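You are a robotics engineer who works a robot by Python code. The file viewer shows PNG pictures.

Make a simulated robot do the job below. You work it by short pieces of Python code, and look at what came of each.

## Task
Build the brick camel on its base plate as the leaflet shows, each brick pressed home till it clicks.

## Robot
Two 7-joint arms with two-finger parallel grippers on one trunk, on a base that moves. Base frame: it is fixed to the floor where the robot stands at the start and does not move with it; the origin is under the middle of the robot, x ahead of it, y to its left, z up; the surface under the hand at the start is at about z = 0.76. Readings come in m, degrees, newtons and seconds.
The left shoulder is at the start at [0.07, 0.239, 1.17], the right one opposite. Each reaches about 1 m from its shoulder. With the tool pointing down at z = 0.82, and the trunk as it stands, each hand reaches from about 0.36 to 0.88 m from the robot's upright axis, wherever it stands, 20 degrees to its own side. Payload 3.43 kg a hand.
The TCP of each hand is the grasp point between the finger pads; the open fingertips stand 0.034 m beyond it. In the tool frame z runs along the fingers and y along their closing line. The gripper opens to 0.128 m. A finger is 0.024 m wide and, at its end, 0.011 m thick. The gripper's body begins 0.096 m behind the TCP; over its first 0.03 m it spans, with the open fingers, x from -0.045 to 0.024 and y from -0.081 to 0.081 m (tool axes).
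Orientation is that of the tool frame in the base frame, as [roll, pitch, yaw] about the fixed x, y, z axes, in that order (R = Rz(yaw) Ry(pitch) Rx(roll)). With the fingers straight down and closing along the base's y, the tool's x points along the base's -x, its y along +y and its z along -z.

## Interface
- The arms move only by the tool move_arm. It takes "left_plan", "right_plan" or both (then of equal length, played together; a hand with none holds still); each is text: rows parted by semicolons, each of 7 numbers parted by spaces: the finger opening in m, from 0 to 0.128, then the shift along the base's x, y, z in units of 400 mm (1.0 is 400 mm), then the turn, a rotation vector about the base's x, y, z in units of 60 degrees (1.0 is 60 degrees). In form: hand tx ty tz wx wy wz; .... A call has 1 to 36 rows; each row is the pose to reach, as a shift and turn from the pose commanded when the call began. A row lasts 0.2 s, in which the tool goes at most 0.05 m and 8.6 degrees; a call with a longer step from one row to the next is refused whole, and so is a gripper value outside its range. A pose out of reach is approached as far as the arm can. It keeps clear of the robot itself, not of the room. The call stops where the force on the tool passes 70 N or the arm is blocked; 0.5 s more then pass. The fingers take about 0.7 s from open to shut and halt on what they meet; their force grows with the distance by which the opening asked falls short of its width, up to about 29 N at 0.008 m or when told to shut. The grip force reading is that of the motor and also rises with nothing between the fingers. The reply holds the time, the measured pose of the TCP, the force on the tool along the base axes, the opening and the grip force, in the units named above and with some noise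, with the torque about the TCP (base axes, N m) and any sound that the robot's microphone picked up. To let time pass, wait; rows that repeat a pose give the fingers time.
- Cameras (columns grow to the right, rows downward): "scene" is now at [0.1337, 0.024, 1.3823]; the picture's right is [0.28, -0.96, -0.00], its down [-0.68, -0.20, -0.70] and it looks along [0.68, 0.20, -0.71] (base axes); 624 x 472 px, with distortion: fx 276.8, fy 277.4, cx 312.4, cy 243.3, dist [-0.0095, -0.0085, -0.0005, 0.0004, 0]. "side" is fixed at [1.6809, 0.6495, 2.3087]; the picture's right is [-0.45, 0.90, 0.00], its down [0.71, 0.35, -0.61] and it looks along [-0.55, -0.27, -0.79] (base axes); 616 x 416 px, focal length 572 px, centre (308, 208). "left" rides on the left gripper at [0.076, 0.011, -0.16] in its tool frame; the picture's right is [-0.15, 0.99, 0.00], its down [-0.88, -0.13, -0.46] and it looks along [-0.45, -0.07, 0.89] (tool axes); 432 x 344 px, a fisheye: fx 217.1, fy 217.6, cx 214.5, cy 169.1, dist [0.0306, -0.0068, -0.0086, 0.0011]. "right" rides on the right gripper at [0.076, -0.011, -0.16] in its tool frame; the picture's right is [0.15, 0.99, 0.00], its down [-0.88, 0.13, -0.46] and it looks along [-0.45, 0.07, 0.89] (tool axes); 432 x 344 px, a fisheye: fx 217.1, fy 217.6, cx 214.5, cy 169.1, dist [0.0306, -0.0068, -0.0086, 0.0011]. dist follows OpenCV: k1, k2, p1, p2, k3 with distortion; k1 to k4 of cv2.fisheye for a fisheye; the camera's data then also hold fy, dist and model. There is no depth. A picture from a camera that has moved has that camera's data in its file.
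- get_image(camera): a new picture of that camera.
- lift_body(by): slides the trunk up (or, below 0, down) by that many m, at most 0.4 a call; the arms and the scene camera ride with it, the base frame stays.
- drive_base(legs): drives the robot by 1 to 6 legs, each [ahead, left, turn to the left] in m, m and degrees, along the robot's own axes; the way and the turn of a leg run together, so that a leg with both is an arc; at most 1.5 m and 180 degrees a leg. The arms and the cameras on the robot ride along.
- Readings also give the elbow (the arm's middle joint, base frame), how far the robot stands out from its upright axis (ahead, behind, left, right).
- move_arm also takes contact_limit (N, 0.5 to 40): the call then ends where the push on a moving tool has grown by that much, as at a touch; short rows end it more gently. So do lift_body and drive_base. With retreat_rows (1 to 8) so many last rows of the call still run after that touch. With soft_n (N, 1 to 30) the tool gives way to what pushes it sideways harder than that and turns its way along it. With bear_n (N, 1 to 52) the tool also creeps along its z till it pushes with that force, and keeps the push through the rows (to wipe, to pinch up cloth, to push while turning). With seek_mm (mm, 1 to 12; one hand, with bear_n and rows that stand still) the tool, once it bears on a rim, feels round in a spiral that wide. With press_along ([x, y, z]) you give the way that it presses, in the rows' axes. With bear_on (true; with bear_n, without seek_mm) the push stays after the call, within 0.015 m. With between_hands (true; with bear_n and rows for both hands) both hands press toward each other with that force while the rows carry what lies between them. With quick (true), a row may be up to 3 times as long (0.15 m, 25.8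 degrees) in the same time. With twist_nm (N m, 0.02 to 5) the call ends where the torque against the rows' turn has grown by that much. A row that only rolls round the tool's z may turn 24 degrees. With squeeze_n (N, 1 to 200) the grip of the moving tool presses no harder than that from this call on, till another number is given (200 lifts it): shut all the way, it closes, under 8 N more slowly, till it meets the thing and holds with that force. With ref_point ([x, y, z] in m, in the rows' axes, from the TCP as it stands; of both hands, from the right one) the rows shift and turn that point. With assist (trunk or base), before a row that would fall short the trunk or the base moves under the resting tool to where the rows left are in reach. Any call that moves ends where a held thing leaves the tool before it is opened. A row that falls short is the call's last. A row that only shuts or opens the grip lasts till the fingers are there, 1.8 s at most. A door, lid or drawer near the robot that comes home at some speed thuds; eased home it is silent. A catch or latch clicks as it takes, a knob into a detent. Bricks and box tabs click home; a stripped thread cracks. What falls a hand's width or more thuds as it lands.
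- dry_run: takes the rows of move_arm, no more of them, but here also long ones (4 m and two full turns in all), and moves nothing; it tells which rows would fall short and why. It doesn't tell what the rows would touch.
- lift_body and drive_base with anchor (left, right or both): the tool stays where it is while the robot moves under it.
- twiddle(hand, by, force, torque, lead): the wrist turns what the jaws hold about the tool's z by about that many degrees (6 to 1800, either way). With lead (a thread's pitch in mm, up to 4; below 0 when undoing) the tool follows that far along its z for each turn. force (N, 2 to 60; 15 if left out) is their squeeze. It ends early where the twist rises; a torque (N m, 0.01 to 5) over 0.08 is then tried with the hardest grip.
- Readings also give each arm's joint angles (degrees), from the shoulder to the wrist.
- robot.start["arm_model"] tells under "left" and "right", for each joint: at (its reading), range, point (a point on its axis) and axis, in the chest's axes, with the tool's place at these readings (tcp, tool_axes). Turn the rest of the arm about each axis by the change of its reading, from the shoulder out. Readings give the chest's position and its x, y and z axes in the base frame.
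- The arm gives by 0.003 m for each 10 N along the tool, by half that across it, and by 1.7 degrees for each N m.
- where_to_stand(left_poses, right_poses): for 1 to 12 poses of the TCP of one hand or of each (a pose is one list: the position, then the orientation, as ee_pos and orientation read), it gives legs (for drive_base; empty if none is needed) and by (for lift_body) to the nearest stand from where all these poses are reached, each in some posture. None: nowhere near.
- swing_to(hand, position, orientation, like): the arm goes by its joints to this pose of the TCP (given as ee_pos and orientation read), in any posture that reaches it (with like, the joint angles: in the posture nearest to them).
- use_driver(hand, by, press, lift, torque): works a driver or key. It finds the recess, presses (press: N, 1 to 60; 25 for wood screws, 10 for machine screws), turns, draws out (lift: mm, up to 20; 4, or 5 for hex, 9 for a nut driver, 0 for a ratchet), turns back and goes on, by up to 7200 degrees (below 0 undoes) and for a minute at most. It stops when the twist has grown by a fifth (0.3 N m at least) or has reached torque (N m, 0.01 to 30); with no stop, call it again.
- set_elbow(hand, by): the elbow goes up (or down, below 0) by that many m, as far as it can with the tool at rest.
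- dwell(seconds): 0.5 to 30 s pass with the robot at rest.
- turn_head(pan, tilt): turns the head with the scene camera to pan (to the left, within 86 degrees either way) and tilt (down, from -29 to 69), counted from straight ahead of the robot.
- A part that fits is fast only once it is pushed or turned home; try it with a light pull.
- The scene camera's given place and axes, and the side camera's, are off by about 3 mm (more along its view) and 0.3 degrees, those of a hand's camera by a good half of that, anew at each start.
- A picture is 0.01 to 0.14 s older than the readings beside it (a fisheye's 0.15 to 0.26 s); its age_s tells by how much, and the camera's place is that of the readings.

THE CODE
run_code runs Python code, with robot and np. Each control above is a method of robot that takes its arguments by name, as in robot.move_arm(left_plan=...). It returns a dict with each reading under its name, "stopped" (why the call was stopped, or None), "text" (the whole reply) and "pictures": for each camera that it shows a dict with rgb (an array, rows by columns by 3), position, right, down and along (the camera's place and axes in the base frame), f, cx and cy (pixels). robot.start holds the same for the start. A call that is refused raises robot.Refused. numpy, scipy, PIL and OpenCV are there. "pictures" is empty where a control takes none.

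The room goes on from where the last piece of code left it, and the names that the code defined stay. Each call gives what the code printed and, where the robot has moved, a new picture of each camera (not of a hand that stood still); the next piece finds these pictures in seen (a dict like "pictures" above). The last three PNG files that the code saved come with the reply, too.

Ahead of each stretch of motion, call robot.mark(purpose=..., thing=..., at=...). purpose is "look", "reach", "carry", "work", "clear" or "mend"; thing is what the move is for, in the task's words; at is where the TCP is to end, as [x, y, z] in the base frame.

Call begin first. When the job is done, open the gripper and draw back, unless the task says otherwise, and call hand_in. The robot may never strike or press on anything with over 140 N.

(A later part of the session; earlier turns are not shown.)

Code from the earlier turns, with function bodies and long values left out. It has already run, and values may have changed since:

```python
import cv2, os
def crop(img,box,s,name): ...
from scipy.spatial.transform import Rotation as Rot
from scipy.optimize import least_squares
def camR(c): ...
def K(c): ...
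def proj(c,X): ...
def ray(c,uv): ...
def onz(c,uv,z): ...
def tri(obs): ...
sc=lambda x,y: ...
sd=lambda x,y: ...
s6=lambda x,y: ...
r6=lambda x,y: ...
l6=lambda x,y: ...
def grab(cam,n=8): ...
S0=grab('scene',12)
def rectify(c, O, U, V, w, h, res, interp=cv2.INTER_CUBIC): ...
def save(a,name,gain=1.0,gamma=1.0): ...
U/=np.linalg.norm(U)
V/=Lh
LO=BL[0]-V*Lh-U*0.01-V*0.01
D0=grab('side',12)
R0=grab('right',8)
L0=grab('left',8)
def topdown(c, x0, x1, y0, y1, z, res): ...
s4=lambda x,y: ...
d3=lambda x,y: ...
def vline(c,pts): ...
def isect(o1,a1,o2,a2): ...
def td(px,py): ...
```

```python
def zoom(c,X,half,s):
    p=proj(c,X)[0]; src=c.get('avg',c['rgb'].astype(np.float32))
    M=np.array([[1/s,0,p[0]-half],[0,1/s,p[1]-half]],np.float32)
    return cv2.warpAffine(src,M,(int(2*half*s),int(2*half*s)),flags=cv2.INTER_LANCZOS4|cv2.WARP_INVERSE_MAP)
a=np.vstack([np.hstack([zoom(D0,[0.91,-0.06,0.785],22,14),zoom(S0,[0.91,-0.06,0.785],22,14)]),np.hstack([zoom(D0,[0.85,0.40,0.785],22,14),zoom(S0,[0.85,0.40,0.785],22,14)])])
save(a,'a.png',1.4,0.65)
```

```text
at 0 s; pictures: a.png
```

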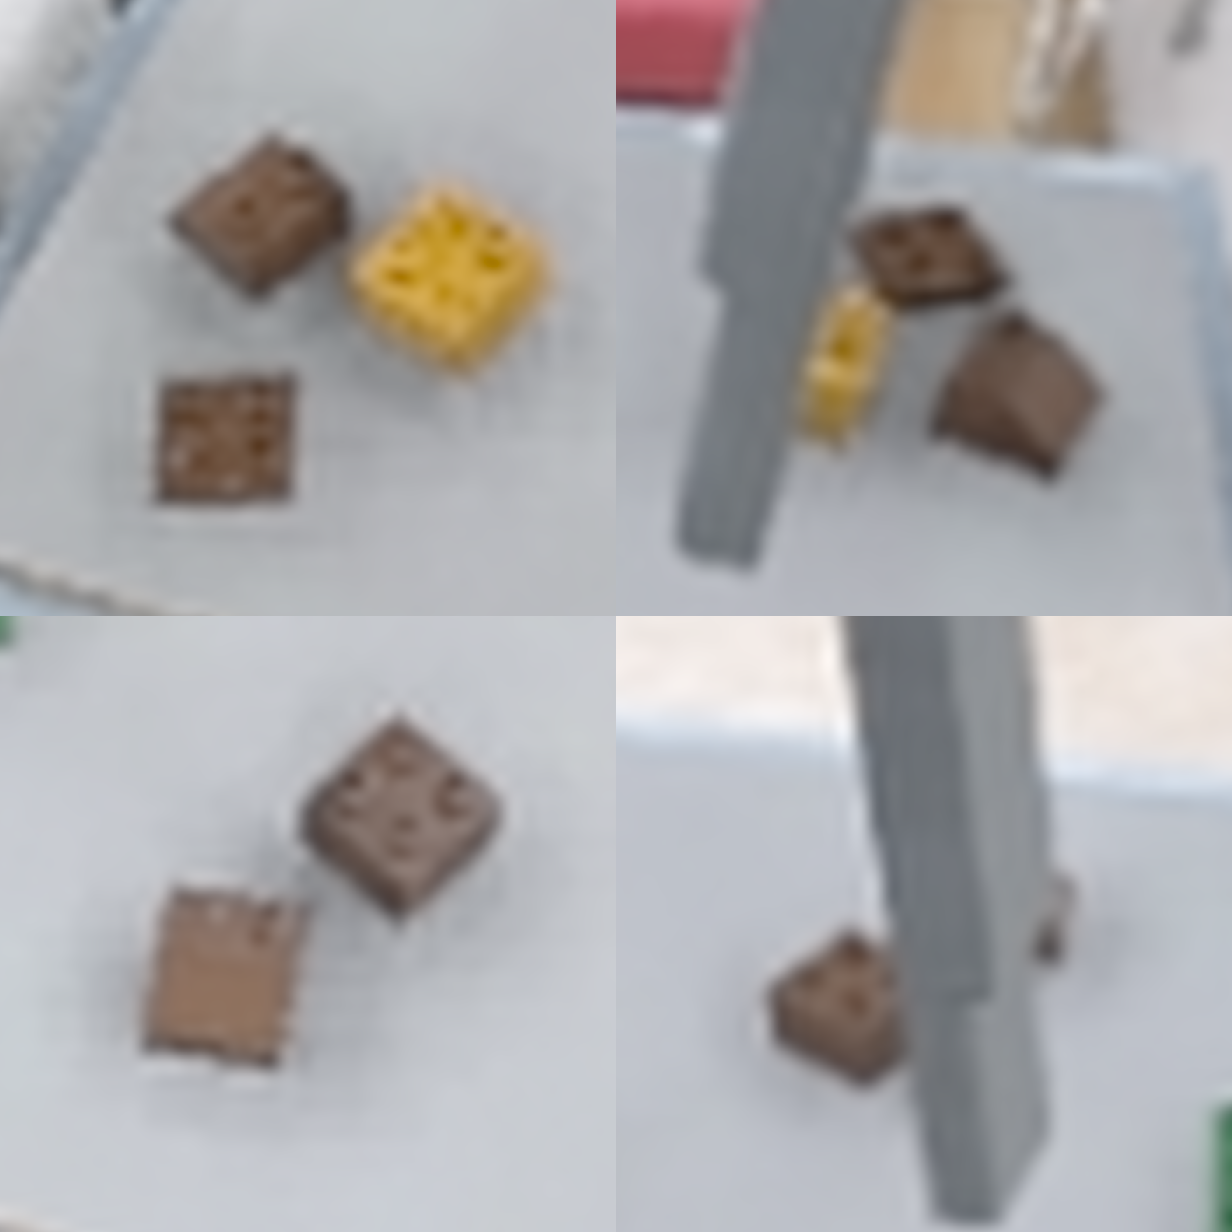

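```python
PIT=0.016; HB=0.0192; HP=0.0064; SR=0.0048; SH=0.0034; GAP=0.0002; LIP=0.0034
def Rz(a):
    a=np.radians(a); return np.array([[np.cos(a),-np.sin(a),0],[np.sin(a),np.cos(a),0],[0,0,1.]])
_mc={}
def model(nx,ny,h,slope=False):
    key=(nx,ny,h,slope,SR,SH,GAP,LIP)
    if key in _mc: return _mc[key]
    a=nx*PIT/2-GAP; b=ny*PIT/2-GAP; F=[]
    def sub(p):
        p=np.array(p,float); out=[]
        for i in range(len(p)):
            q=p[(i+1)%len(p)]; n=max(1,int(np.linalg.norm(q-p[i])/0.008))
            out+=[p[i]+(q-p[i])*t/n for t in range(n)]
        return np.array(out)
    if not slope:
        prof=[(-a,0),(a,0),(a,h),(-a,h)]
        F.append(('top',sub([(-a,-b,h),(a,-b,h),(a,b,h),(-a,b,h)]),np.array([0,0,1.])))
        F.append(('+x',sub([(a,-b,0),(a,b,0),(a,b,h),(a,-b,h)]),np.array([1.,0,0])))
    else: # falls toward +x
        prof=[(-a,0),(a,0),(a,LIP),(0,h),(-a,h)]
        F.append(('top',sub([(-a,-b,h),(0,-b,h),(0,b,h),(-a,b,h)]),np.array([0,0,1.])))
        F.append(('+x',sub([(a,-b,0),(a,b,0),(a,b,LIP),(a,-b,LIP)]),np.array([1.,0,0])))
        F.append(('sl',sub([(0,-b,h),(a,-b,LIP),(a,b,LIP),(0,b,h)]),np.array([h-LIP,0,a])))
    F.append(('-x',sub([(-a,-b,0),(-a,b,0),(-a,b,h),(-a,-b,h)]),np.array([-1.,0,0])))
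    for s in (1,-1): F.append(('+y' if s>0 else '-y',sub([(x,s*b,z) for x,z in prof]),np.array([0,s*1.,0])))
    st=[((i-(nx-1)/2)*PIT,(j-(ny-1)/2)*PIT,h) for i in range(nx) for j in range(ny) if not(slope and i>0)]
    _mc[key]=(F,np.array(st)); return _mc[key]
NS=16
_ang=np.arange(NS+1)*2*np.pi/NS; _circ=np.c_[np.cos(_ang),np.sin(_ang),0*_ang]
def polys(c,ob):
    # ob: dict(shape=(nx,ny,h,slope),p=bottom centre,R=3x3,name)
    F,st=model(*ob['shape']); R=ob['R']; p=ob['p']; cam=(c['position']-p)@R; out=[]
    for nm,v,n in F:
        if (cam-v[0])@n>0: out.append((nm,v))
    order=np.argsort(-np.linalg.norm(st-cam,axis=1)); dz=np.array([0,0,SH]); cr=_circ*SR
    for s in st[order]:
        vis=((_circ[:-1]+_circ[1:])@(cam-s))>0
        for i in np.nonzero(vis)[0]:
            out.append(('s%d'%(i//2),np.array([s+cr[i],s+cr[i+1],s+cr[i+1]+dz,s+cr[i]+dz])))
        out.append(('st',s+cr[:-1]+dz))
    allv=np.vstack([v for _,v in out]); uv=proj(c,allv@R.T+p); res=[];k=0
    for nm,v in out: res.append((ob['name']+':'+nm,uv[k:k+len(v)])); k+=len(v)
    return res
def roi_of(c,obs,m):
    uv=np.vstack([u for o in obs for _,u in polys(c,o)]); H,W=c['rgb'].shape[:2]
    return (max(0,int(uv[:,0].min()-m)),max(0,int(uv[:,1].min()-m)),min(W,int(uv[:,0].max()+m+2)),min(H,int(uv[:,1].max()+m+2)))
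def labelmap(c,obs,roi,ss,labs):
    x0,y0,x1,y1=roi; L=np.zeros(((y1-y0)*ss,(x1-x0)*ss),np.uint8)
    for o in obs:
        for nm,uv in polys(c,o):
            if nm not in labs: labs[nm]=len(labs)+1
            q=((uv-[x0,y0]+.5)*ss-.5)*16
            cv2.fillPoly(L,[np.round(q).astype(np.int32)],int(labs[nm]),cv2.LINE_8,4)
    return L
def cover(L,n,ss,sig):
    H,W=L.shape[0]//ss,L.shape[1]//ss
    idx=(np.arange(L.shape[0])//ss)[:,None]*W+(np.arange(L.shape[1])//ss)[None,:]
    A=np.bincount((idx*n+L).ravel(),minlength=H*W*n).reshape(H,W,n).astype(np.float32)/ss**2
    return cv2.GaussianBlur(A,(0,0),sig,borderType=cv2.BORDER_REPLICATE).reshape(H,W,n)
def overlay(c,obs,roi=None,s=8,m=10,gain=1.3,gamma=0.7,studs=True,col=(255,0,255)):
    roi=roi or roi_of(c,obs,m); x0,y0,x1,y1=roi; src=c.get('avg',c['rgb'].astype(np.float32))
    a=cv2.resize(src[y0:y1,x0:x1],None,fx=s,fy=s,interpolation=cv2.INTER_CUBIC); a=np.clip(a*gain/255,0,1)**gamma*255
    if obs:
        labs={}; L=labelmap(c,obs,roi,s,labs); lut=np.arange(256)
        for k,v in labs.items():
            nm,f=k.split(':')
            if f[0]=='s' and f not in('sl',) and (f!='st' or not studs): lut[v]=labs.get(nm+':top',v)
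        L=lut[L]; e=np.zeros(L.shape,bool); e[1:]|=L[1:]!=L[:-1]; e[:,1:]|=L[:,1:]!=L[:,:-1]; a[e]=col
    return a
def tile(ims,cols):
    h=max(i.shape[0] for i in ims); w=max(i.shape[1] for i in ims); rows=(len(ims)+cols-1)//cols
    T=np.zeros((h*rows,w*cols,3),np.float32)
    for k,i in enumerate(ims): T[(k//cols)*h:(k//cols)*h+i.shape[0],(k%cols)*w:(k%cols)*w+i.shape[1]]=i
    return T
def pfit(views,x0,steps,iters=8,ss=6,sig=0.7,margin=3,prior=None,verbose=False,sched=None):
    # views: list of (fn(x)->(cam,obs), maskfn or None, focus names or None)
    x=np.array(x0,float); steps=np.array(steps,float); n=len(x)
    for it in range(iters):
        extra=(sched[it] if sched and it<len(sched) else 0); sg=np.hypot(sig,extra); mg=int(margin+2*extra)
        JJ=np.zeros((n,n)); Jr=np.zeros(n); rms=[]
        for fn,mask,focus in views:
            c,obs=fn(x); fo=[o for o in obs if focus is None or o['name'] in focus]; roi=roi_of(c,fo,mg+3); xa,ya,xb,yb=roi
            src=c.get('avg',c['rgb'].astype(np.float32))
            if extra: src=cv2.GaussianBlur(src,(0,0),extra)
            I=src[ya:yb,xa:xb]; labs={}; L=labelmap(c,obs,roi,ss,labs); nl=len(labs)+1
            A=cover(L,nl,ss,sg); fid=[v for k,v in labs.items() if focus is None or k.split(':')[0] in focus]
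            w0=cv2.dilate((A[...,fid].sum(2)>0.3).astype(np.uint8),cv2.getStructuringElement(cv2.MORPH_ELLIPSE,(2*mg+1,2*mg+1))).astype(bool)
            if mask is not None: w0&=mask[ya:yb,xa:xb]
            yy,xx=np.nonzero(w0)
            if len(yy)<20: continue
            gx=(xx-xx.mean())/(xx.std()+1); gy=(yy-yy.mean())/(yy.std()+1)
            big=[0]+[v for k,v in labs.items() if k.split(':')[1] in('top','+x','-x','+y','-y','sl') and A[...,v][w0].sum()>150]
            def design(A):
                B=A[yy,xx]; return np.hstack([B,B[:,big]*gx[:,None],B[:,big]*gy[:,None]])
            B=design(A); y=I[yy,xx]; w=np.ones(len(y))
            for k in range(3):
                Bw=B*w[:,None]; G=np.linalg.inv(Bw.T@B+1e-2*np.eye(B.shape[1])); col=G@(Bw.T@y); r=y-B@col
                e=np.linalg.norm(r,axis=1); sc_=max(4,1.5*np.median(e)); w=1/(1+(e/(2*sc_))**2)
            Bw=B*w[:,None]; G=np.linalg.inv(Bw.T@B+1e-2*np.eye(B.shape[1])); J=[]
            for i in range(n):
                d=np.zeros(n); d[i]=steps[i]; pr=[]
                for sgn in(1,-1):
                    c2,o2=fn(x+sgn*d); l2=dict(labs); L2=labelmap(c2,o2,roi,ss,l2); L2[L2>=nl]=0
                    pr.append(design(cover(L2,nl,ss,sg))@col)
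                j=(pr[0]-pr[1])/2; j=j-B@(G@(Bw.T@j)); J.append(j)
            J=np.array(J); W=w/sc_**2
            JJ+=np.einsum('ipc,jpc,p->ij',J,J,W); Jr+=np.einsum('ipc,pc,p->i',J,r,W); rms.append(round(float(np.median(e)),1))
        if prior is not None:
            pw=(steps/np.array(prior))**2; JJ+=np.diag(pw); Jr+=pw*(np.array(x0)-x)/steps
        dx=np.linalg.solve(JJ+1e-3*np.eye(n),Jr); dx=np.clip(dx*1.2,-4-4*extra,4+4*extra); x=x+dx*steps
        if verbose: print(it,x,rms)
        if not extra and np.abs(dx).max()<0.06: break
    return x,np.sqrt(np.diag(np.linalg.inv(JJ+1e-3*np.eye(n))))*steps,rms
B22=(2,2,HB,False); SL=(2,2,HB,True)
ZM=0.7715
BK={'plate':[(10,6,HP,False),0.791,0.219,-70.3],'brL':[B22,0.816,0.409,-20],'slL':[SL,0.872,0.389,15],'y28':[(8,2,HB,False),0.7068,0.4792,19],'yL':[B22,0.678,0.3622,0],'y23':[(3,2,HB,False),0.573,0.364,17],'yF':[B22,0.915,0.2032,-25],'blue':[B22,0.8472,0.0478,7],'red':[(4,2,HP,False),0.742,0.036,28],'yR':[B22,0.8892,-0.035,-5],'slR':[SL,0.8952,-0.08,-105],'plB':[(2,2,HP,False),0.943,-0.06,30],'brN':[B22,0.6102,-0.0698,40]}
def OB(k,x=None,z=None):
    b=BK[k]; x=b[1:4] if x is None else x
    return dict(name=k,shape=b[0],p=np.array([x[0],x[1],ZM if z is None else z]),R=Rz(x[2]))
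import time; t=time.time()
ims=[]
for k in BK:
    oth=[OB(j) for j in BK if j!=k and np.hypot(BK[j][1]-BK[k][1],BK[j][2]-BK[k][2])<0.07]
    x,sd_,rms=pfit([(lambda x:(D0,oth+[OB(k,x)]),None,[k])],BK[k][1:4],[0.0007,0.0007,2 if k not in('plate','y28') else .5],iters=10,sig=0.55,margin=2,sched=[1,.7])
    BK[k][1:4]=list(x); print(k,x,sd_,rms)
print(time.time()-t)
save(overlay(D0,[OB(k) for k in BK],s=6,studs=False),'a.png'); save(overlay(S0,[OB(k) for k in BK],s=6,studs=False),'b.png')
```

```text
plate [  0.7901   0.219  -70.2853] [0.0001 0.0001 0.0538] [6.8]
brL [  0.8155   0.4066 -19.114 ] [0.0001 0.0001 0.5418] [7.7]
slL [ 0.8691  0.3888 12.2761] [0.0002 0.0002 0.7147] [6.8]
y28 [ 0.7055  0.477  19.3646] [0.0002 0.0002 0.17  ] [12.8]
yL [0.6746 0.3609 0.0186] [0.0002 0.0002 0.8647] [8.6]
y23 [ 0.5707  0.3629 17.5801] [0.0003 0.0003 0.6629] [11.2]
yF [  0.9155   0.2017 -23.5423] [0.0002 0.0002 0.9618] [8.7]
blue [0.8462 0.0463 7.4378] [0.0002 0.0001 0.5692] [7.0]
red [ 0.7429  0.0363 27.1025] [0.0002 0.0001 0.2458] [8.4]
yR [ 0.8884 -0.0361 -8.3633] [0.0002 0.0003 1.1224] [8.7]
slR [   0.8892   -0.0876 -110.1872] [0.0002 0.0002 0.8266] [7.2]
plB [ 0.9431 -0.062  29.2423] [0.0001 0.0001 0.5267] [6.1]
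brN [ 0.6059 -0.0725 46.4256] [0.0002 0.0002 0.6045] [8.9]
3.5006797313690186
at 0 s; pictures: a.png, b.png
```

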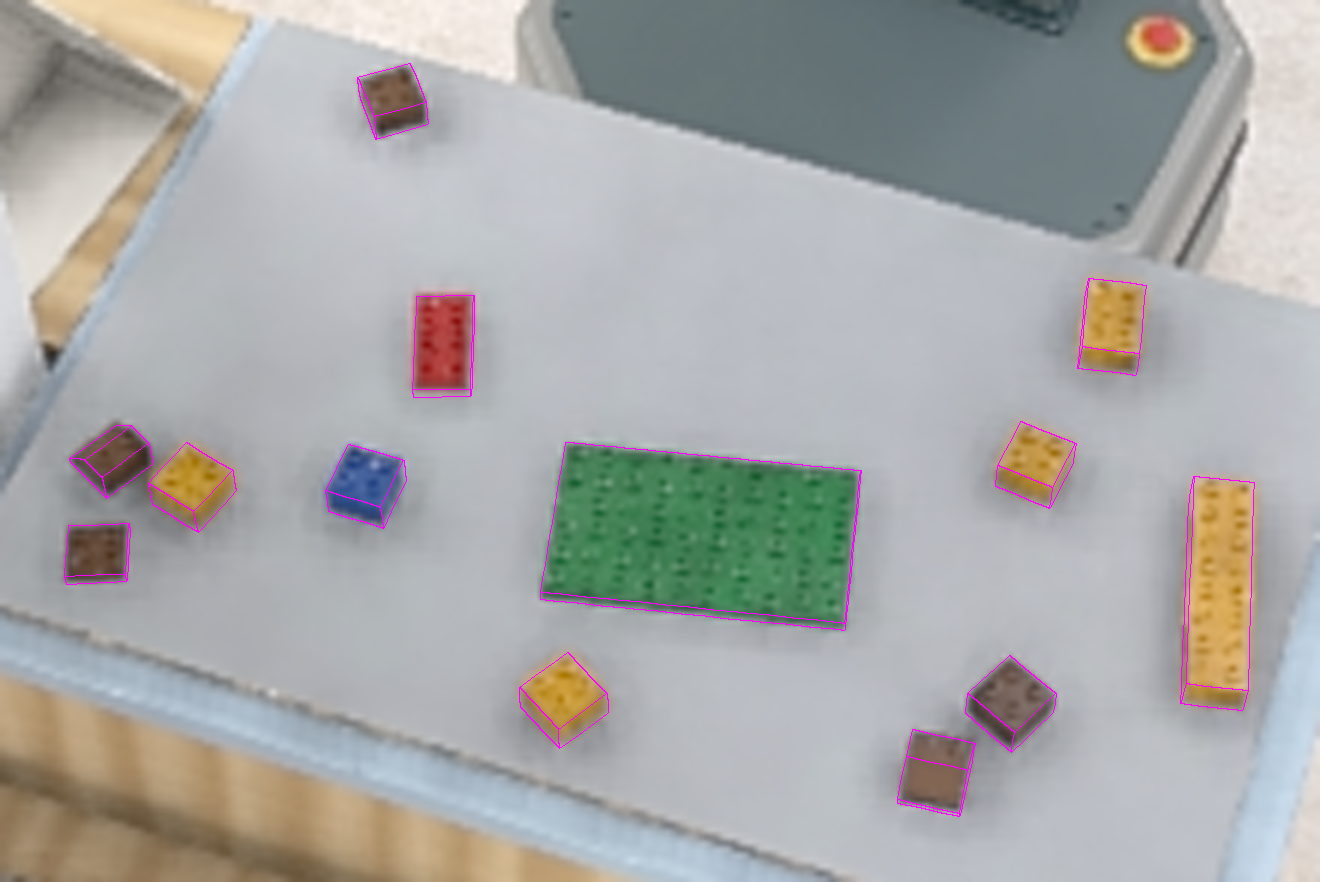

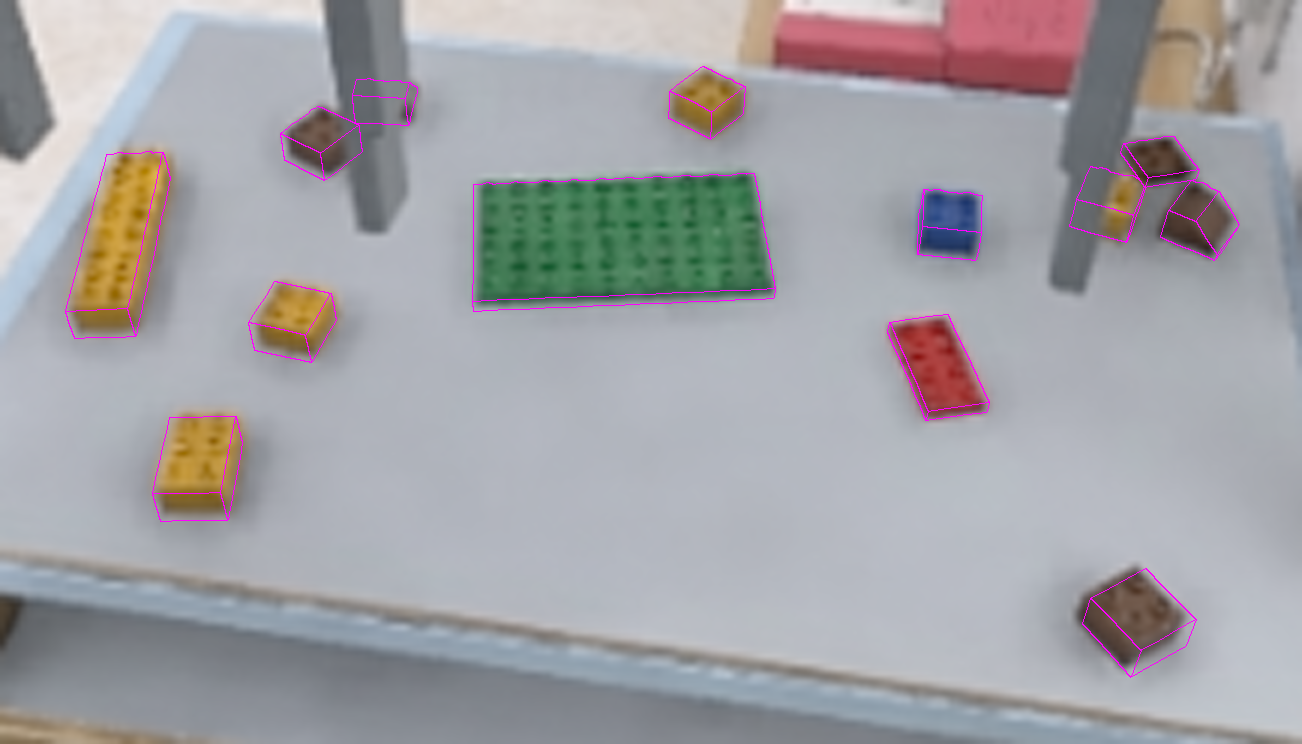

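```python
OBS=[]  # (camname, cam dict (no image), key, local pts, uv, sigma px)
def lite(c): return {k:v for k,v in c.items() if k not in('rgb','avg')}
def vpts(shape):
    nx,ny,h,_=shape
    if nx>=8: return np.array([[sx*(nx-2)*PIT/2,sy*max(ny-2,0)*PIT/2,h*0.7] for sx in(1,-1) for sy in((1,-1) if ny>2 else (1,))])
    return np.array([[0,0,h*0.6]])
def fit_one(c,k,mask=None,sig=0.6,sched=(2,1.4,.7),x0=None,st=0.0005,others=True):
    oth=[OB(j) for j in BK if others and j!=k and np.hypot(BK[j][1]-BK[k][1],BK[j][2]-BK[k][2])<0.07]
    return pfit([(lambda x:(c,oth+[OB(k,x)]),mask,[k])],BK[k][1:4] if x0 is None else x0,[st,st,st*2500 if k not in('plate','y28') else st*700],iters=12,sig=sig,margin=2,sched=list(sched))
def addobs(nm,c,k,x,s):
    o=OB(k,x); l=vpts(o['shape']); OBS.append((nm,lite(c),k,l,proj(c,l@o['R'].T+o['p']),s))
for k in BK: addobs('side',D0,k,BK[k][1:4],0.2)
ims=[]
for nm,c,ks in [('scene',S0,['plate','y28','yL','y23','yF','blue','red','slR','plB','brN']),('right',R0,['brN','red','y23','yL','y28']),('left',L0,['brN','y23','yL'])]:
    res=[]
    for k in ks:
        x,sd_,rms=fit_one(c,k,sig=0.6 if nm=='scene' else 0.8,st=0.0007); addobs(nm,c,k,x,0.25); res.append(OB(k,x)); print(nm,k,(x-BK[k][1:4])*[1000,1000,1],rms)
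    ims.append(overlay(c,res,s=5,studs=False))
save(ims[0],'a.png');save(ims[1],'b.png');save(ims[2],'c.png')
```

```text
scene plate [ 2.0633 -0.0446 -0.279 ] [6.4]
scene y28 [ 3.8463 -2.0705 -1.174 ] [11.3]
scene yL [ 1.6894 -2.4734  1.3644] [9.0]
scene y23 [ 3.1437 -1.444  -1.759 ] [10.1]
scene yF [-1.4325 -1.5746 -2.6051] [8.9]
scene blue [-0.0653  0.8633  0.6729] [6.4]
scene red [-1.0571  0.1805 -0.723 ] [8.2]
scene slR [1.1662 2.8409 2.3695] [7.1]
scene plB [-0.8488  1.3935 -1.2098] [7.8]
scene brN [0.8704 3.9722 0.9944] [6.1]
right brN [-5.0036  0.1367  1.6582] [4.6]
right red [-7.1371 -3.3475 -0.3356] [6.3]
right y23 [-3.4276 -1.5593 -3.6066] [8.0]
right yL [-4.2089 -3.0881  0.9513] [6.5]
right y28 [-2.7921 -2.7565 -2.5918] [9.5]
left brN [-3.2777  3.5532  1.4466] [4.8]
left y23 [-3.6538 -0.0315 -1.9867] [8.2]
left yL [-4.6943 -0.5204 -0.0408] [9.2]
at 0 s; pictures: a.png, b.png, c.png
```

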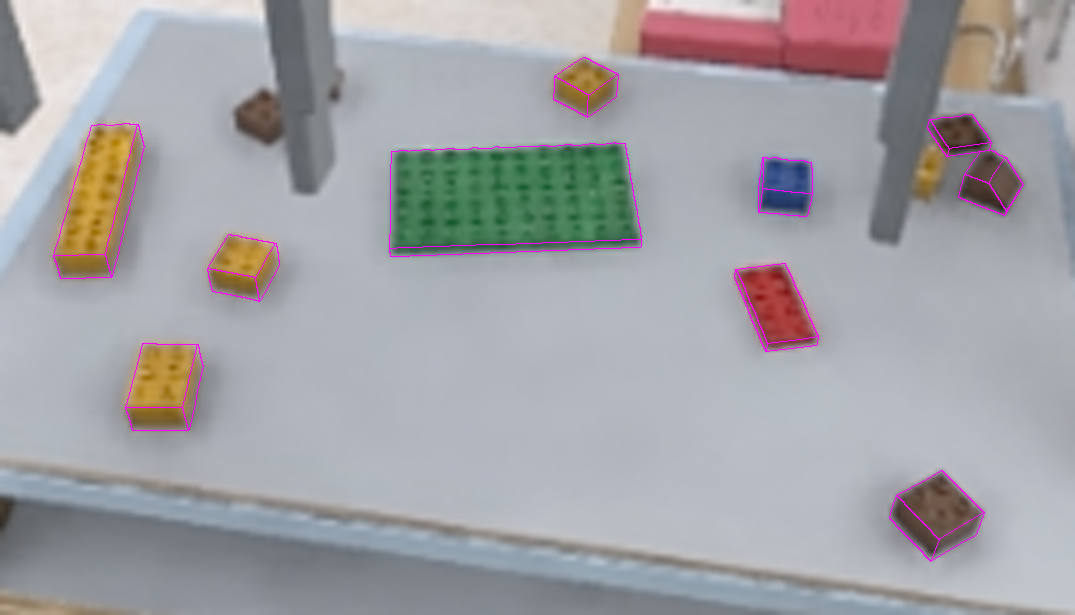

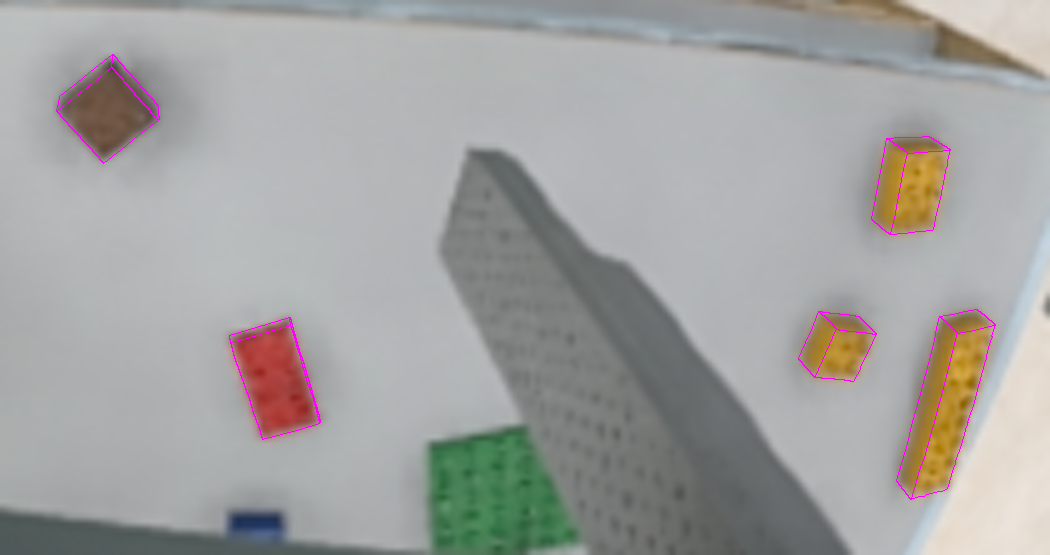

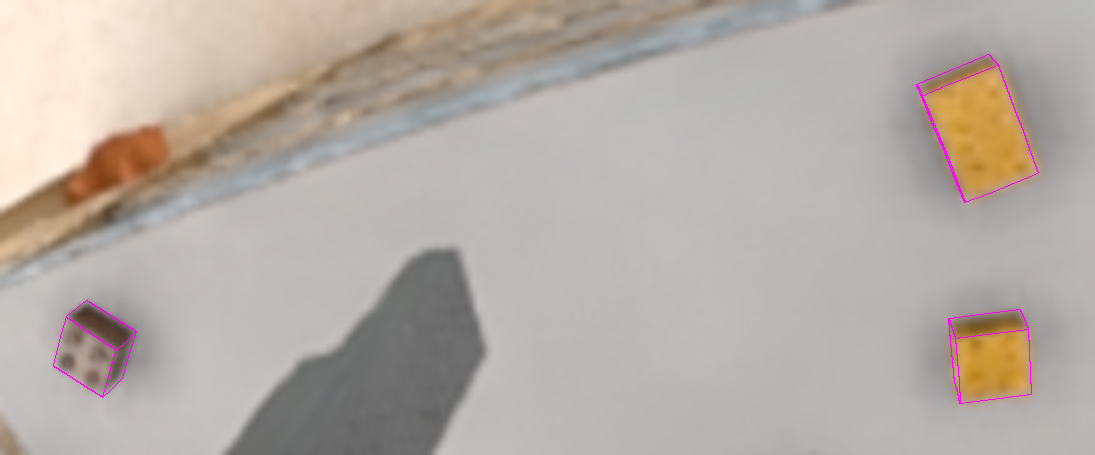

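```python
CAMS=['scene','side','left','right']; COR={k:np.zeros(6) for k in CAMS}
def corr(c,nm,d=None):
    d=COR[nm] if d is None else d; R=camR(c); c=dict(c)
    c['position']=c['position']+d[:3]@R; R2=Rot.from_rotvec(d[3:]).as_matrix()@R
    c['right'],c['down'],c['along']=R2; return c
def BA():
    global ZM
    ks=sorted({o[2] for o in OBS}); pri={'scene':[.003,.003,.005]+[.0052]*3,'side':[.003,.003,.005]+[.0052]*3,'left':[.0017,.0017,.003]+[.003]*3,'right':[.0017,.0017,.003]+[.003]*3}
    x0=np.r_[np.concatenate([COR[k] for k in CAMS]),ZM,np.concatenate([BK[k][1:4] for k in ks])]
    def f(x):
        r=[x[6*i:6*i+6]/pri[k] for i,k in enumerate(CAMS)]
        for nm,c,k,l,uv,s in OBS:
            i=CAMS.index(nm); j=25+3*ks.index(k); o=OB(k,x[j:j+3],x[24])
            r.append(((proj(corr(c,nm,x[6*i:6*i+6]),l@o['R'].T+o['p'])-uv)/s).ravel())
        r.append((x[27::3]-x0[27::3])/2)
        return np.concatenate(r)
    s=least_squares(f,x0,x_scale='jac',loss='soft_l1',f_scale=2); x=s.x; sd_=np.sqrt(np.diag(np.linalg.inv(s.jac.T@s.jac)))
    for i,k in enumerate(CAMS): COR[k]=x[6*i:6*i+6]; print(k,COR[k][:3]*1000,np.degrees(COR[k][3:]),sd_[6*i:6*i+3]*1000)
    ZM=x[24]; print('ZM',ZM,sd_[24],'rms',np.sqrt(np.mean(s.fun**2)))
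    for j,k in enumerate(ks): BK[k][1:4]=list(x[25+3*j:28+3*j]); print(k,x[25+3*j:28+3*j],sd_[25+3*j:27+3*j]*1000)
BA()
AM=robot.start['arm_model']
def fk(h,q,full=False):
    m=AM[h]; R=np.eye(3); t=np.zeros(3); pts=[];axs=[]
    for i in range(7):
        p=np.array(m['point'][i]); a=np.array(m['axis'][i]); a=a/np.linalg.norm(a)
        pts.append(R@p+t); axs.append(R@a)
        Ri=Rot.from_rotvec(a*np.radians(q[i]-m['at'][i])).as_matrix()
        t=t+R@(p-Ri@p); R=R@Ri
    T=np.array(m['tool_axes']).T
    return (R@np.array(m['tcp'])+t,R@T)+((np.array(pts),np.array(axs)) if full else ())
def toolR(camdir,tilt=0):
    # fingers down; tool x (the camera's side) at heading camdir; tilt>0 leans the wrist toward the camera's side
    return Rz(camdir)@Rot.from_euler('y',tilt,degrees=True).as_matrix()@np.diag([1.,-1,-1])
def ikpath(h,q,p,R,base,zc=1.169,n=25):
    # least-norm tracking, as a guess of what the arm does
    C=Rz(base[2]); o=np.array([base[0],base[1],zc])+C@[0.0065,0,0]; p=C.T@(p-o); R=C.T@R; q=np.array(q,float)
    p0,R0_=fk(h,q); rv=Rot.from_matrix(R@R0_.T).as_rotvec(); lo,hi=np.array(AM[h]['range']).T
    for s in list(np.linspace(0,1,n)[1:])+[1]*4:
        pt=p0+(p-p0)*s; Rt=Rot.from_rotvec(rv*s).as_matrix()@R0_
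        for _ in range(2):
            a,b,P_,A_=fk(h,q,True); J=np.vstack([np.cross(A_,a-P_).T,A_.T]); e=np.r_[pt-a,Rot.from_matrix(Rt@b.T).as_rotvec()]
            q=np.clip(q+np.degrees(J.T@np.linalg.solve(J@J.T+1e-5*np.eye(6),e)),lo,hi)
    a,b,P_,A_=fk(h,q,True)
    return q,np.linalg.norm(a-p),P_@C.T+o
TU=np.array([np.cos(np.radians(6.7)),np.sin(np.radians(6.7)),0]); TV=np.array([-TU[1],TU[0],0])
for ub,vb in[(0.18,0.10),(0.18,0.16)]:
    b=ub*TU+vb*TV; base=(b[0],b[1],6.7); print('base',base)
    for h,k,cd,tl,z in[('right','brN',137,0,.81),('right','plate',109.7,0,.82),('right','plate',109.7,0,.98),('right','slR',70,15,.81),('right','plB',119,0,.81),('right','yR',82,0,.81),('right','yR',172,0,.81),('right','red',207,0,.81),('right','red',27,0,.81),('right','blue',97,0,.81),('left','plate',289.7,0,.82),('left','plate',289.7,0,.98),('left','brL',251,0,.81),('left','y28',199,0,.81),('left','y23',197,0,.81),('left','slL',192,0,.81),('left','yF',247,0,.81),('left','yL',270,0,.81)]:
        q,e,P_=ikpath(h,AM[h]['at'],np.array([BK[k][1],BK[k][2],z]),toolR(cd,tl),base)
        print(h,k,cd,q.round(0),round(e,4),'elbow uvz',np.array([P_[3]@TU,P_[3]@TV,P_[3][2]]).round(2),'wrist',np.array([P_[5]@TU,P_[5]@TV,P_[5][2]]).round(2))
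```

```text
scene [-0.0231  0.6419 -8.658 ] [0.2721 0.067  0.1028] [2.2145 2.2322 2.3377]
side [-0.8361 -0.138   4.4734] [-0.0065 -0.0621 -0.0882] [2.8189 2.7756 3.9911]
left [-0.1648  0.2705 -0.0507] [ 0.0203  0.0242 -0.084 ] [1.41   1.4121 2.1913]
right [0.6773 0.5669 1.5833] [ 0.092  -0.0122  0.1688] [1.4493 1.4302 2.2352]
ZM 0.7689959811510083 0.0025406484800682867 rms 0.4950882330921726
blue [0.8432 0.046  7.4378] [2.0031 1.6668]
brL [  0.8133   0.4062 -19.114 ] [2.0041 1.7137]
brN [ 0.6032 -0.0716 46.4256] [1.7527 1.5801]
plB [ 0.9399 -0.0624 29.2423] [2.1599 1.841 ]
plate [  0.7876   0.2188 -70.4085] [1.8503 1.5359]
red [ 0.7389  0.0352 27.1025] [1.9339 1.5534]
slL [ 0.8668  0.3882 12.2761] [2.0154 1.7087]
slR [   0.8865   -0.0874 -110.1872] [2.1483 1.8285]
y23 [ 0.5684  0.3629 17.5801] [1.7441 1.5712]
y28 [ 0.7037  0.4768 18.5349] [1.9293 1.7362]
yF [  0.9125   0.2009 -23.5423] [2.0272 1.6651]
yL [0.6719 0.3604 0.0186] [1.8552 1.5958]
yR [ 0.8853 -0.0365 -8.3633] [2.1099 1.8345]
base (np.float64(0.1671036432069942), np.float64(0.12031779763172859), 6.7)
right brN 137 [  79.   54. -102.  135. -109.   80.  -46.] 0.0 elbow uvz [ 0.53 -0.47  1.11] wrist [ 0.59 -0.14  1.05]
right plate 109.7 [ 84.  10. -99.  81. -94.  79. -31.] 0.0 elbow uvz [ 0.68 -0.18  1.12] wrist [0.81 0.13 1.06]
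right plate 109.7 [ 98.  10. -96.  83. -81.  87. -31.] 0.0 elbow uvz [ 0.67 -0.19  1.23] wrist [0.81 0.13 1.22]
right slR 70 [  85.   30. -103.   72.  -94.   88.  -20.] 0.0 elbow uvz [ 0.64 -0.33  1.13] wrist [ 0.9  -0.14  1.04]
right plB 119 [ 82.  30. -96.  64. -92.  79. -78.] 0.0 elbow uvz [ 0.63 -0.33  1.11] wrist [ 0.93 -0.17  1.05]
right yR 82 [ 83.  34. -98.  79. -93.  78. -30.] 0.0 elbow uvz [ 0.62 -0.35  1.12] wrist [ 0.87 -0.14  1.05]
right yR 172 [  82.   34.  -95.   79.  -95.   79. -120.] 0.0 elbow uvz [ 0.62 -0.35  1.11] wrist [ 0.87 -0.14  1.05]
right red 207 [  81.   35.  -98.  108. -101.   80. -126.] 0.0 elbow uvz [ 0.62 -0.36  1.11] wrist [ 0.74 -0.05  1.05]
right red 27 [  85.   35. -103.  108.  -99.   77.   54.] 0.0 elbow uvz [ 0.62 -0.36  1.13] wrist [ 0.74 -0.05  1.05]
right blue 97 [ 83.  28. -98.  85. -95.  78. -32.] 0.0 elbow uvz [ 0.64 -0.31  1.12] wrist [ 0.84 -0.05  1.05]
left plate 289.7 [  68.   15.  -74.   86. -112.   98.  -11.] 0.0 elbow uvz [0.65 0.42 1.02] wrist [0.81 0.13 1.06]
left plate 289.7 [ 83.  15. -72.  88. -97. 106.  -6.] 0.0 elbow uvz [0.67 0.42 1.13] wrist [0.81 0.13 1.22]
left brL 251 [  67.   32.  -71.   84. -109.   94.  -68.] 0.0 elbow uvz [0.61 0.54 1.03] wrist [0.86 0.31 1.05]
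left y28 199 [  63.   49.  -72.  105. -107.   92. -115.] 0.0 elbow uvz [0.53 0.64 1.04] wrist [0.75 0.39 1.05]
left y23 197 [  59.   46.  -76.  132. -111.   97.  -87.] 0.0 elbow uvz [0.53 0.62 1.01] wrist [0.61 0.29 1.05]
left slL 192 [  71.   25.  -74.   69. -108.   91. -132.] 0.0 elbow uvz [0.64 0.49 1.05] wrist [0.91 0.28 1.05]
left yF 247 [  74.   -0.  -75.   46. -112.   89.  -76.] 0.0 elbow uvz [0.67 0.3  1.06] wrist [0.93 0.09 1.05]
left yL 270 [  62.   39.  -73.  114. -110.   97.  -26.] 0.0 elbow uvz [0.57 0.58 1.01] wrist [0.71 0.28 1.05]
base (np.float64(0.1601033989810342), np.float64(0.17990803660403776), 6.7)
right brN 137 [  79.   63. -102.  135. -108.   79.  -57.] 0.0 elbow uvz [ 0.47 -0.45  1.12] wrist [ 0.59 -0.14  1.05]
right plate 109.7 [ 84.  17. -99.  87. -95.  79. -32.] 0.0 elbow uvz [ 0.67 -0.18  1.12] wrist [0.81 0.13 1.06]
right plate 109.7 [ 98.  18. -95.  89. -82.  87. -32.] 0.0 elbow uvz [ 0.67 -0.18  1.23] wrist [0.81 0.13 1.22]
right slR 70 [  85.   35. -103.   71.  -96.   87.  -26.] 0.0 elbow uvz [ 0.62 -0.3   1.13] wrist [ 0.9  -0.14  1.04]
right plB 119 [ 82.  34. -95.  62. -91.  78. -85.] 0.0 elbow uvz [ 0.62 -0.3   1.11] wrist [ 0.93 -0.17  1.05]
right yR 82 [ 83.  39. -97.  78. -93.  77. -35.] 0.0 elbow uvz [ 0.6  -0.32  1.12] wrist [ 0.87 -0.14  1.05]
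right yR 172 [  81.   39.  -95.   78.  -94.   79. -126.] 0.0 elbow uvz [ 0.6  -0.33  1.11] wrist [ 0.87 -0.14  1.05]
right red 207 [  81.   42.  -97.  109. -101.   80. -132.] 0.0 elbow uvz [ 0.58 -0.35  1.11] wrist [ 0.74 -0.05  1.05]
right red 27 [  84.   42. -102.  109.  -99.   76.   48.] 0.0 elbow uvz [ 0.59 -0.34  1.13] wrist [ 0.74 -0.05  1.05]
right blue 97 [ 83.  34. -98.  87. -95.  78. -37.] 0.0 elbow uvz [ 0.62 -0.3   1.12] wrist [ 0.84 -0.05  1.05]
left plate 289.7 [  69.    8.  -75.   80. -113.   98.   -9.] 0.0 elbow uvz [0.65 0.43 1.02] wrist [0.81 0.13 1.06]
left plate 289.7 [ 84.   8. -73.  83. -98. 105.  -4.] 0.0 elbow uvz [0.68 0.43 1.13] wrist [0.81 0.13 1.22]
left brL 251 [  68.   26.  -73.   82. -110.   94.  -63.] 0.0 elbow uvz [0.63 0.56 1.03] wrist [0.86 0.31 1.05]
left y28 199 [  64.   43.  -73.  106. -108.   94. -108.] 0.0 elbow uvz [0.56 0.67 1.03] wrist [0.75 0.39 1.05]
left y23 197 [  61.   36.  -78.  130. -112.  100.  -80.] 0.0 elbow uvz [0.57 0.63 1.  ] wrist [0.61 0.29 1.05]
left slL 192 [  72.   19.  -75.   67. -109.   91. -129.] 0.0 elbow uvz [0.65 0.51 1.05] wrist [0.91 0.28 1.05]
left yF 247 [  76.  -10.  -76.   32. -112.   87.  -79.] 0.0 elbow uvz [0.66 0.29 1.08] wrist [0.93 0.09 1.05]
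left yL 270 [  63.   31.  -74.  112. -111.   99.  -21.] 0.0 elbow uvz [0.6 0.6 1. ] wrist [0.71 0.28 1.05]
at 0 s; pictures: none, as the robot has not moved
```

```python
print(tri([(R0,(213,31)),(L0,(116,48))]),tri([(R0,(262,39)),(L0,(168,37))]))
e=onz(corr(S0,'scene'),[sc(62,537),sc(1345,725)],0.763); print(e@TU,e@TV)
e=onz(corr(S0,'scene'),[(237,372),(380,398)],0.0); print(e@TU,e@TV)
# leaflet panels, enlarged
a=rectify(S0,LO+U*0.11+V*0.03,U,V,0.20,0.085,0.00014,cv2.INTER_LANCZOS4); save(a,'a.png',1.3,0.8)
a=rectify(S0,LO+U*0.21+V*0.195,U,V,0.20,0.09,0.00014,cv2.INTER_LANCZOS4); save(a,'b.png',1.5,0.7)
```

```text
(array([ 0.2805, -0.1138,  0.233 ]), [array([ 0.3, -1.2]), array([0.2, 1.1])]) (array([0.2743, 0.1171, 0.1633]), [array([-0.1,  0.5]), array([-0.1, -0.5])])
[0.5394 0.5389] [ 0.453  -0.2465]
[0.5507 0.5521] [ 0.4499 -0.2326]
at 0 s; pictures: a.png, b.png
```

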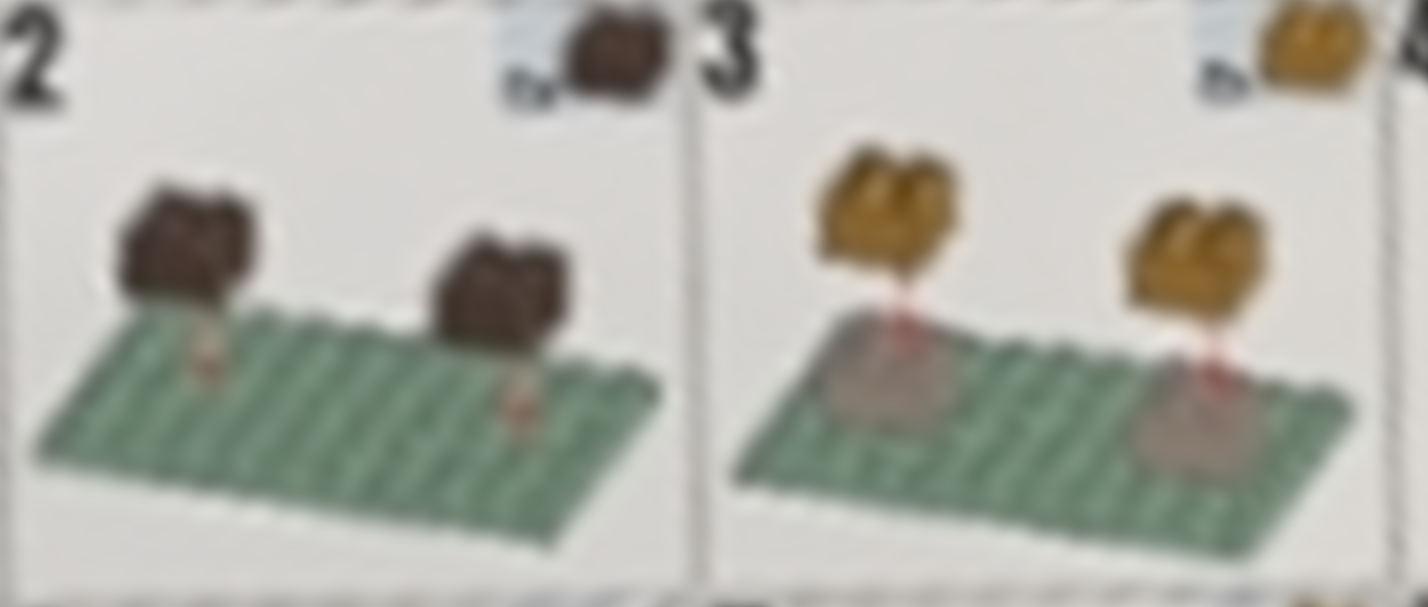

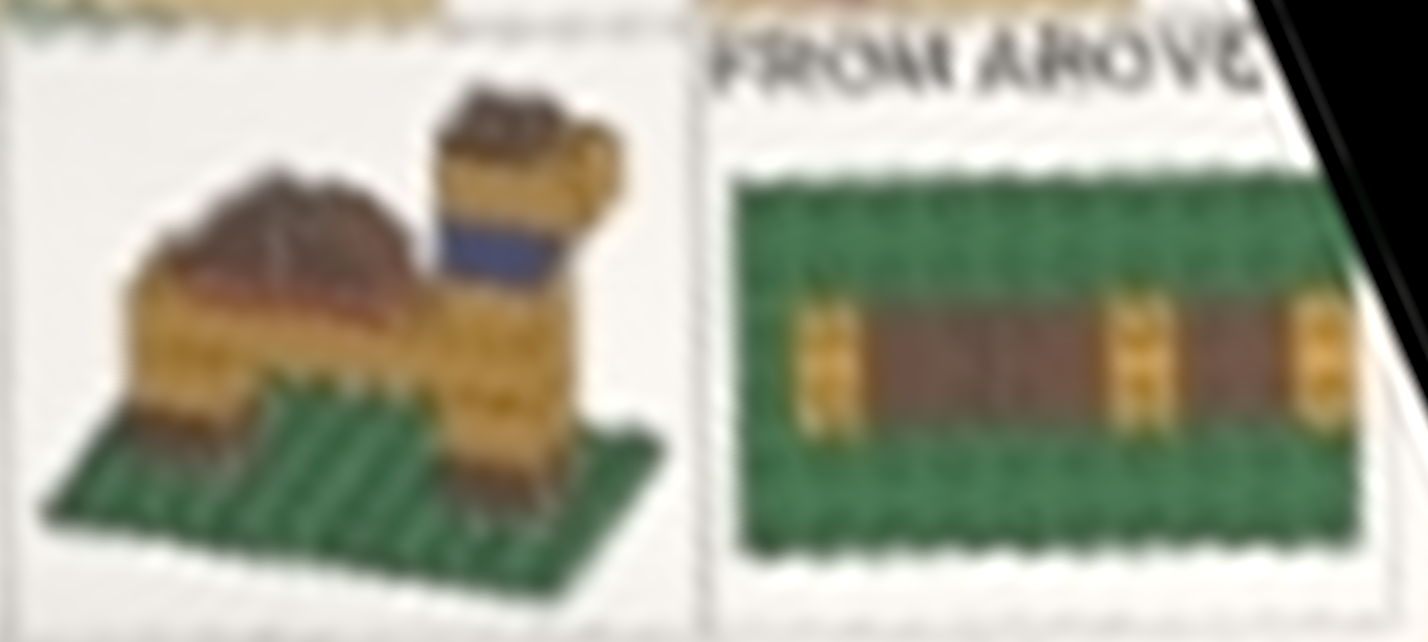

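```python
b=0.195*TU+0.15*TV; cur=np.array([-0.0014,0.0003,0]); th=6.9
d=Rz(-(-0.2+th/2))@(b-cur); print(d)
rt=Rz(6.7)@np.array([0.519,-0.069,1.082])+b
robot.mark(purpose='reach',thing='bricks and base plate',at=[float(v) for v in rt])
r=robot.drive_base(legs=[[float(d[0]),float(d[1]),th]]); print(r['text'])
ST=r
```

```text
[0.187  0.1611 0.    ]
clock: 2.5
left_ee_pos: [0.6578, 0.5302, 1.0438]
left_orientation: [-180.0, -0.1, -173.1]
left_contact_force: [-0.5, 0.1, -0.6]
left_wrist_torque: [-0.03, -0.02, 0.01]
left_opening: 0.1281
left_finger_force: 0.1
left_joint angles: [83.4, 52.5, -62.2, 116.4, -83.4, 111.9, -115.9]
left_elbow: [0.4575, 0.7715, 1.1496]
right_ee_pos: [0.6956, 0.1637, 1.0819]
right_orientation: [-179.8, -0.1, -173.2]
right_contact_force: [-0.5, -0.2, -0.8]
right_wrist_torque: [-0.01, 0.01, 0.0]
right_opening: 0.128
right_finger_force: 0.1
right_joint angles: [104.3, 26.5, -84.2, 110.3, -73.8, 96.8, -94.6]
right_elbow: [0.6744, -0.1716, 1.2737]
trunk travel left (down, up): [-0.65, 0.29]
robot x, y, heading: [0.1767, 0.1739, 7.0]
stands out: [0.576, 0.299, 0.645, 0.467]
chest position: [0.1785, 0.1745, 1.1693]
chest axes: [[0.9929, 0.119, -0.0038], [-0.119, 0.9929, -0.0007], [0.0037, 0.0011, 1.0]]
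head pan, tilt: [16.3, 45.0]
at 2 s; pictures: scene, right, left, side
```

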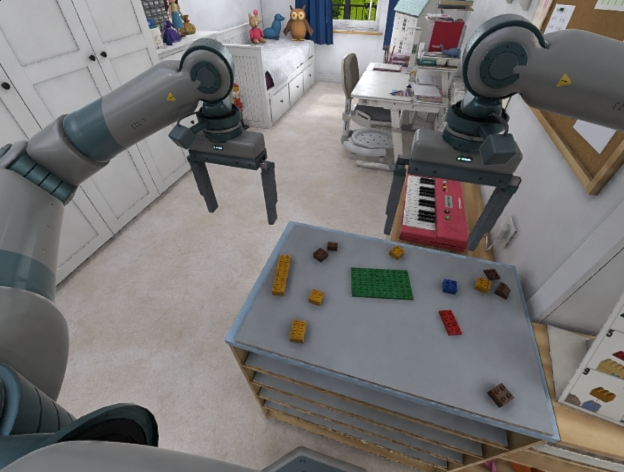

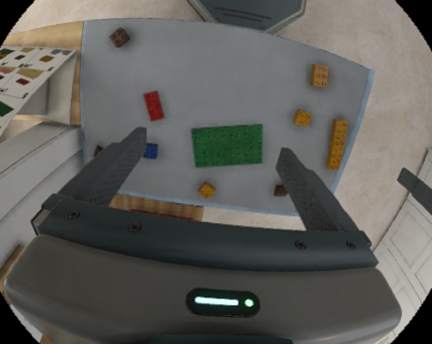

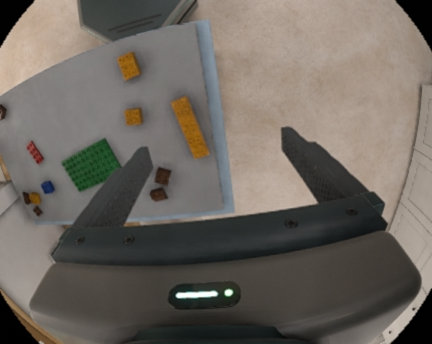

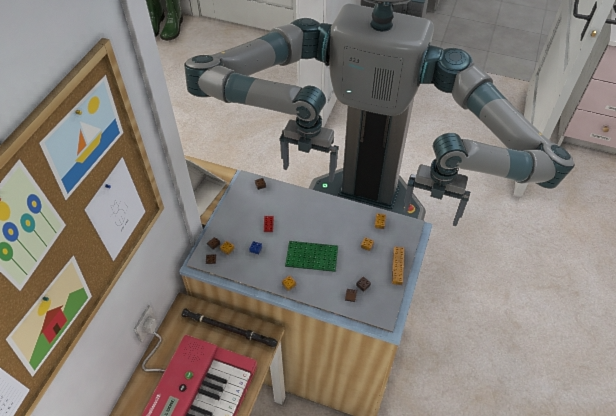

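```python
def grab(cam,n=8,verbose=False):
    cs=[robot.get_image(camera=cam)['pictures'][cam] for i in range(n)]
    c=dict(cs[-1]); ims=[k['rgb'].astype(np.float32) for k in cs]
    c['avg']=np.mean(ims,0); c['rgb']=np.clip(c['avg']+.5,0,255).astype(np.uint8)
    for f in('position','right','down','along'):
        v=np.array([k[f] for k in cs]); c[f]=v.mean(0)
        if verbose: print(f,v.std(0)*1000)
    return c
S1=grab('scene',8,True); R1=grab('right',12,True); L1=grab('left',12)
print(robot.get_image(camera='right').keys())
ims=[]
for nm,c,ks in [('scene',S1,list(BK)),('right',R1,['plate','brN','red','y23','yL','y28','yF']),('left',L1,['plate','y23','yL','y28','brL','slL','red','blue'])]:
    res=[]; cc=corr(c,nm)
    for k in ks:
        x,sd_,rms=fit_one(cc,k,sig=0.6 if nm=='scene' else 0.8,st=0.0006); res.append(OB(k,x)); print(nm,k,(x-BK[k][1:4])*[1000,1000,1],rms)
        o=OB(k,x); l=vpts(o['shape']); OBS.append((nm,lite(c),k,l,proj(cc,l@o['R'].T+o['p']),0.25))
    ims.append(overlay(cc,res,s=5,studs=False))
save(ims[0],'a.png');save(ims[1],'b.png');save(ims[2],'c.png')
BA()
```

```text
position [0. 0. 0.]
right [0. 0. 0.]
down [0. 0. 0.]
along [0. 0. 0.]
position [0. 0. 0.]
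right [0. 0. 0.]
down [0. 0. 0.]
along [0. 0. 0.]
dict_keys(['stopped', 'text', 'taken', 'pictures'])
scene plate [ 0.4832  0.2282 -0.3335] [5.4]
scene brL [0.2224 0.5487 0.5397] [4.9]
scene slL [-0.1061 -0.1869  2.7823] [5.2]
scene y28 [-0.1234  0.5315 -0.268 ] [10.1]
scene yL [-0.3106 -0.355  -0.5843] [10.2]
scene y23 [-0.0459  0.9442 -2.3064] [9.7]
scene yF [-1.3954 -0.3586 -2.9796] [9.6]
scene blue [ 0.5401 -0.3461  1.0944] [6.4]
scene red [-0.7303 -0.7312  0.1056] [7.0]
scene yR [-0.9672  0.4399  0.4806] [9.5]
scene slR [ 0.8255 -1.4653  2.2032] [7.8]
scene plB [ 1.0305 -1.0375 -0.8247] [5.7]
scene brN [-0.087  -0.2556  0.9918] [5.5]
right plate [-1.3048  0.5788  0.0414] [4.5]
right brN [-1.2259  1.5741  1.4411] [5.8]
right red [-2.5652  0.2959 -0.2582] [5.2]
right y23 [-1.4047  1.2384 -2.3089] [6.6]
right yL [-1.7669  0.5877  2.8619] [7.0]
right y28 [-1.8824  1.4287 -0.5028] [6.6]
right yF [-2.7169  0.211  -0.646 ] [6.4]
left plate [-0.3495  0.9974 -0.1623] [6.0]
left y23 [-0.3955  3.8469 -1.3437] [6.9]
left yL [-1.189   2.6257  0.9234] [5.6]
left y28 [-1.6776  3.8209 -0.3364] [7.1]
left brL [0.3618 1.9434 0.8503] [5.2]
left slL [-0.174   1.2931  3.2634] [4.1]
left red [-1.0009  0.3912 -0.1852] [6.9]
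left blue [-0.8841  0.7882  0.2662] [5.7]
scene [-0.3722  3.1989 -8.2928] [0.1869 0.1968 0.2098] [1.6553 1.8033 1.9571]
side [-0.018  -0.6636  3.6629] [ 0.0086 -0.0947  0.0575] [2.6671 2.7231 2.6286]
left [-2.7215  0.4873 -1.0147] [-0.2307 -0.291   0.083 ] [1.4885 1.3725 2.0588]
right [1.0961 0.9879 2.263 ] [ 0.0491 -0.1215  0.4081] [1.4103 1.3934 2.0878]
ZM 0.7682483212650688 0.002036031434172644 rms 0.7326744802634203
blue [0.8423 0.048  7.4378] [1.8107 1.6269]
brL [  0.8118   0.4083 -19.114 ] [1.6301 1.4784]
brN [ 0.6028 -0.0703 46.4256] [1.6995 1.5323]
plB [ 0.9395 -0.0604 29.2423] [1.9623 1.7533]
plate [  0.7863   0.2206 -70.2732] [1.639  1.4777]
red [ 0.7377  0.0366 27.1025] [1.7317 1.5511]
slL [ 0.8651  0.3901 12.2761] [1.6703 1.5078]
slR [   0.886    -0.0857 -110.1872] [1.9486 1.7501]
y23 [ 0.5664  0.3644 17.5801] [1.487  1.3655]
y28 [ 0.701   0.4791 18.5053] [1.5048 1.4126]
yF [  0.9104   0.2029 -23.5423] [1.8123 1.5814]
yL [0.6698 0.3616 0.0186] [1.5373 1.41  ]
yR [ 0.8843 -0.0342 -8.3633] [1.9245 1.727 ]
at 2 s; pictures: a.png, b.png, c.png
```

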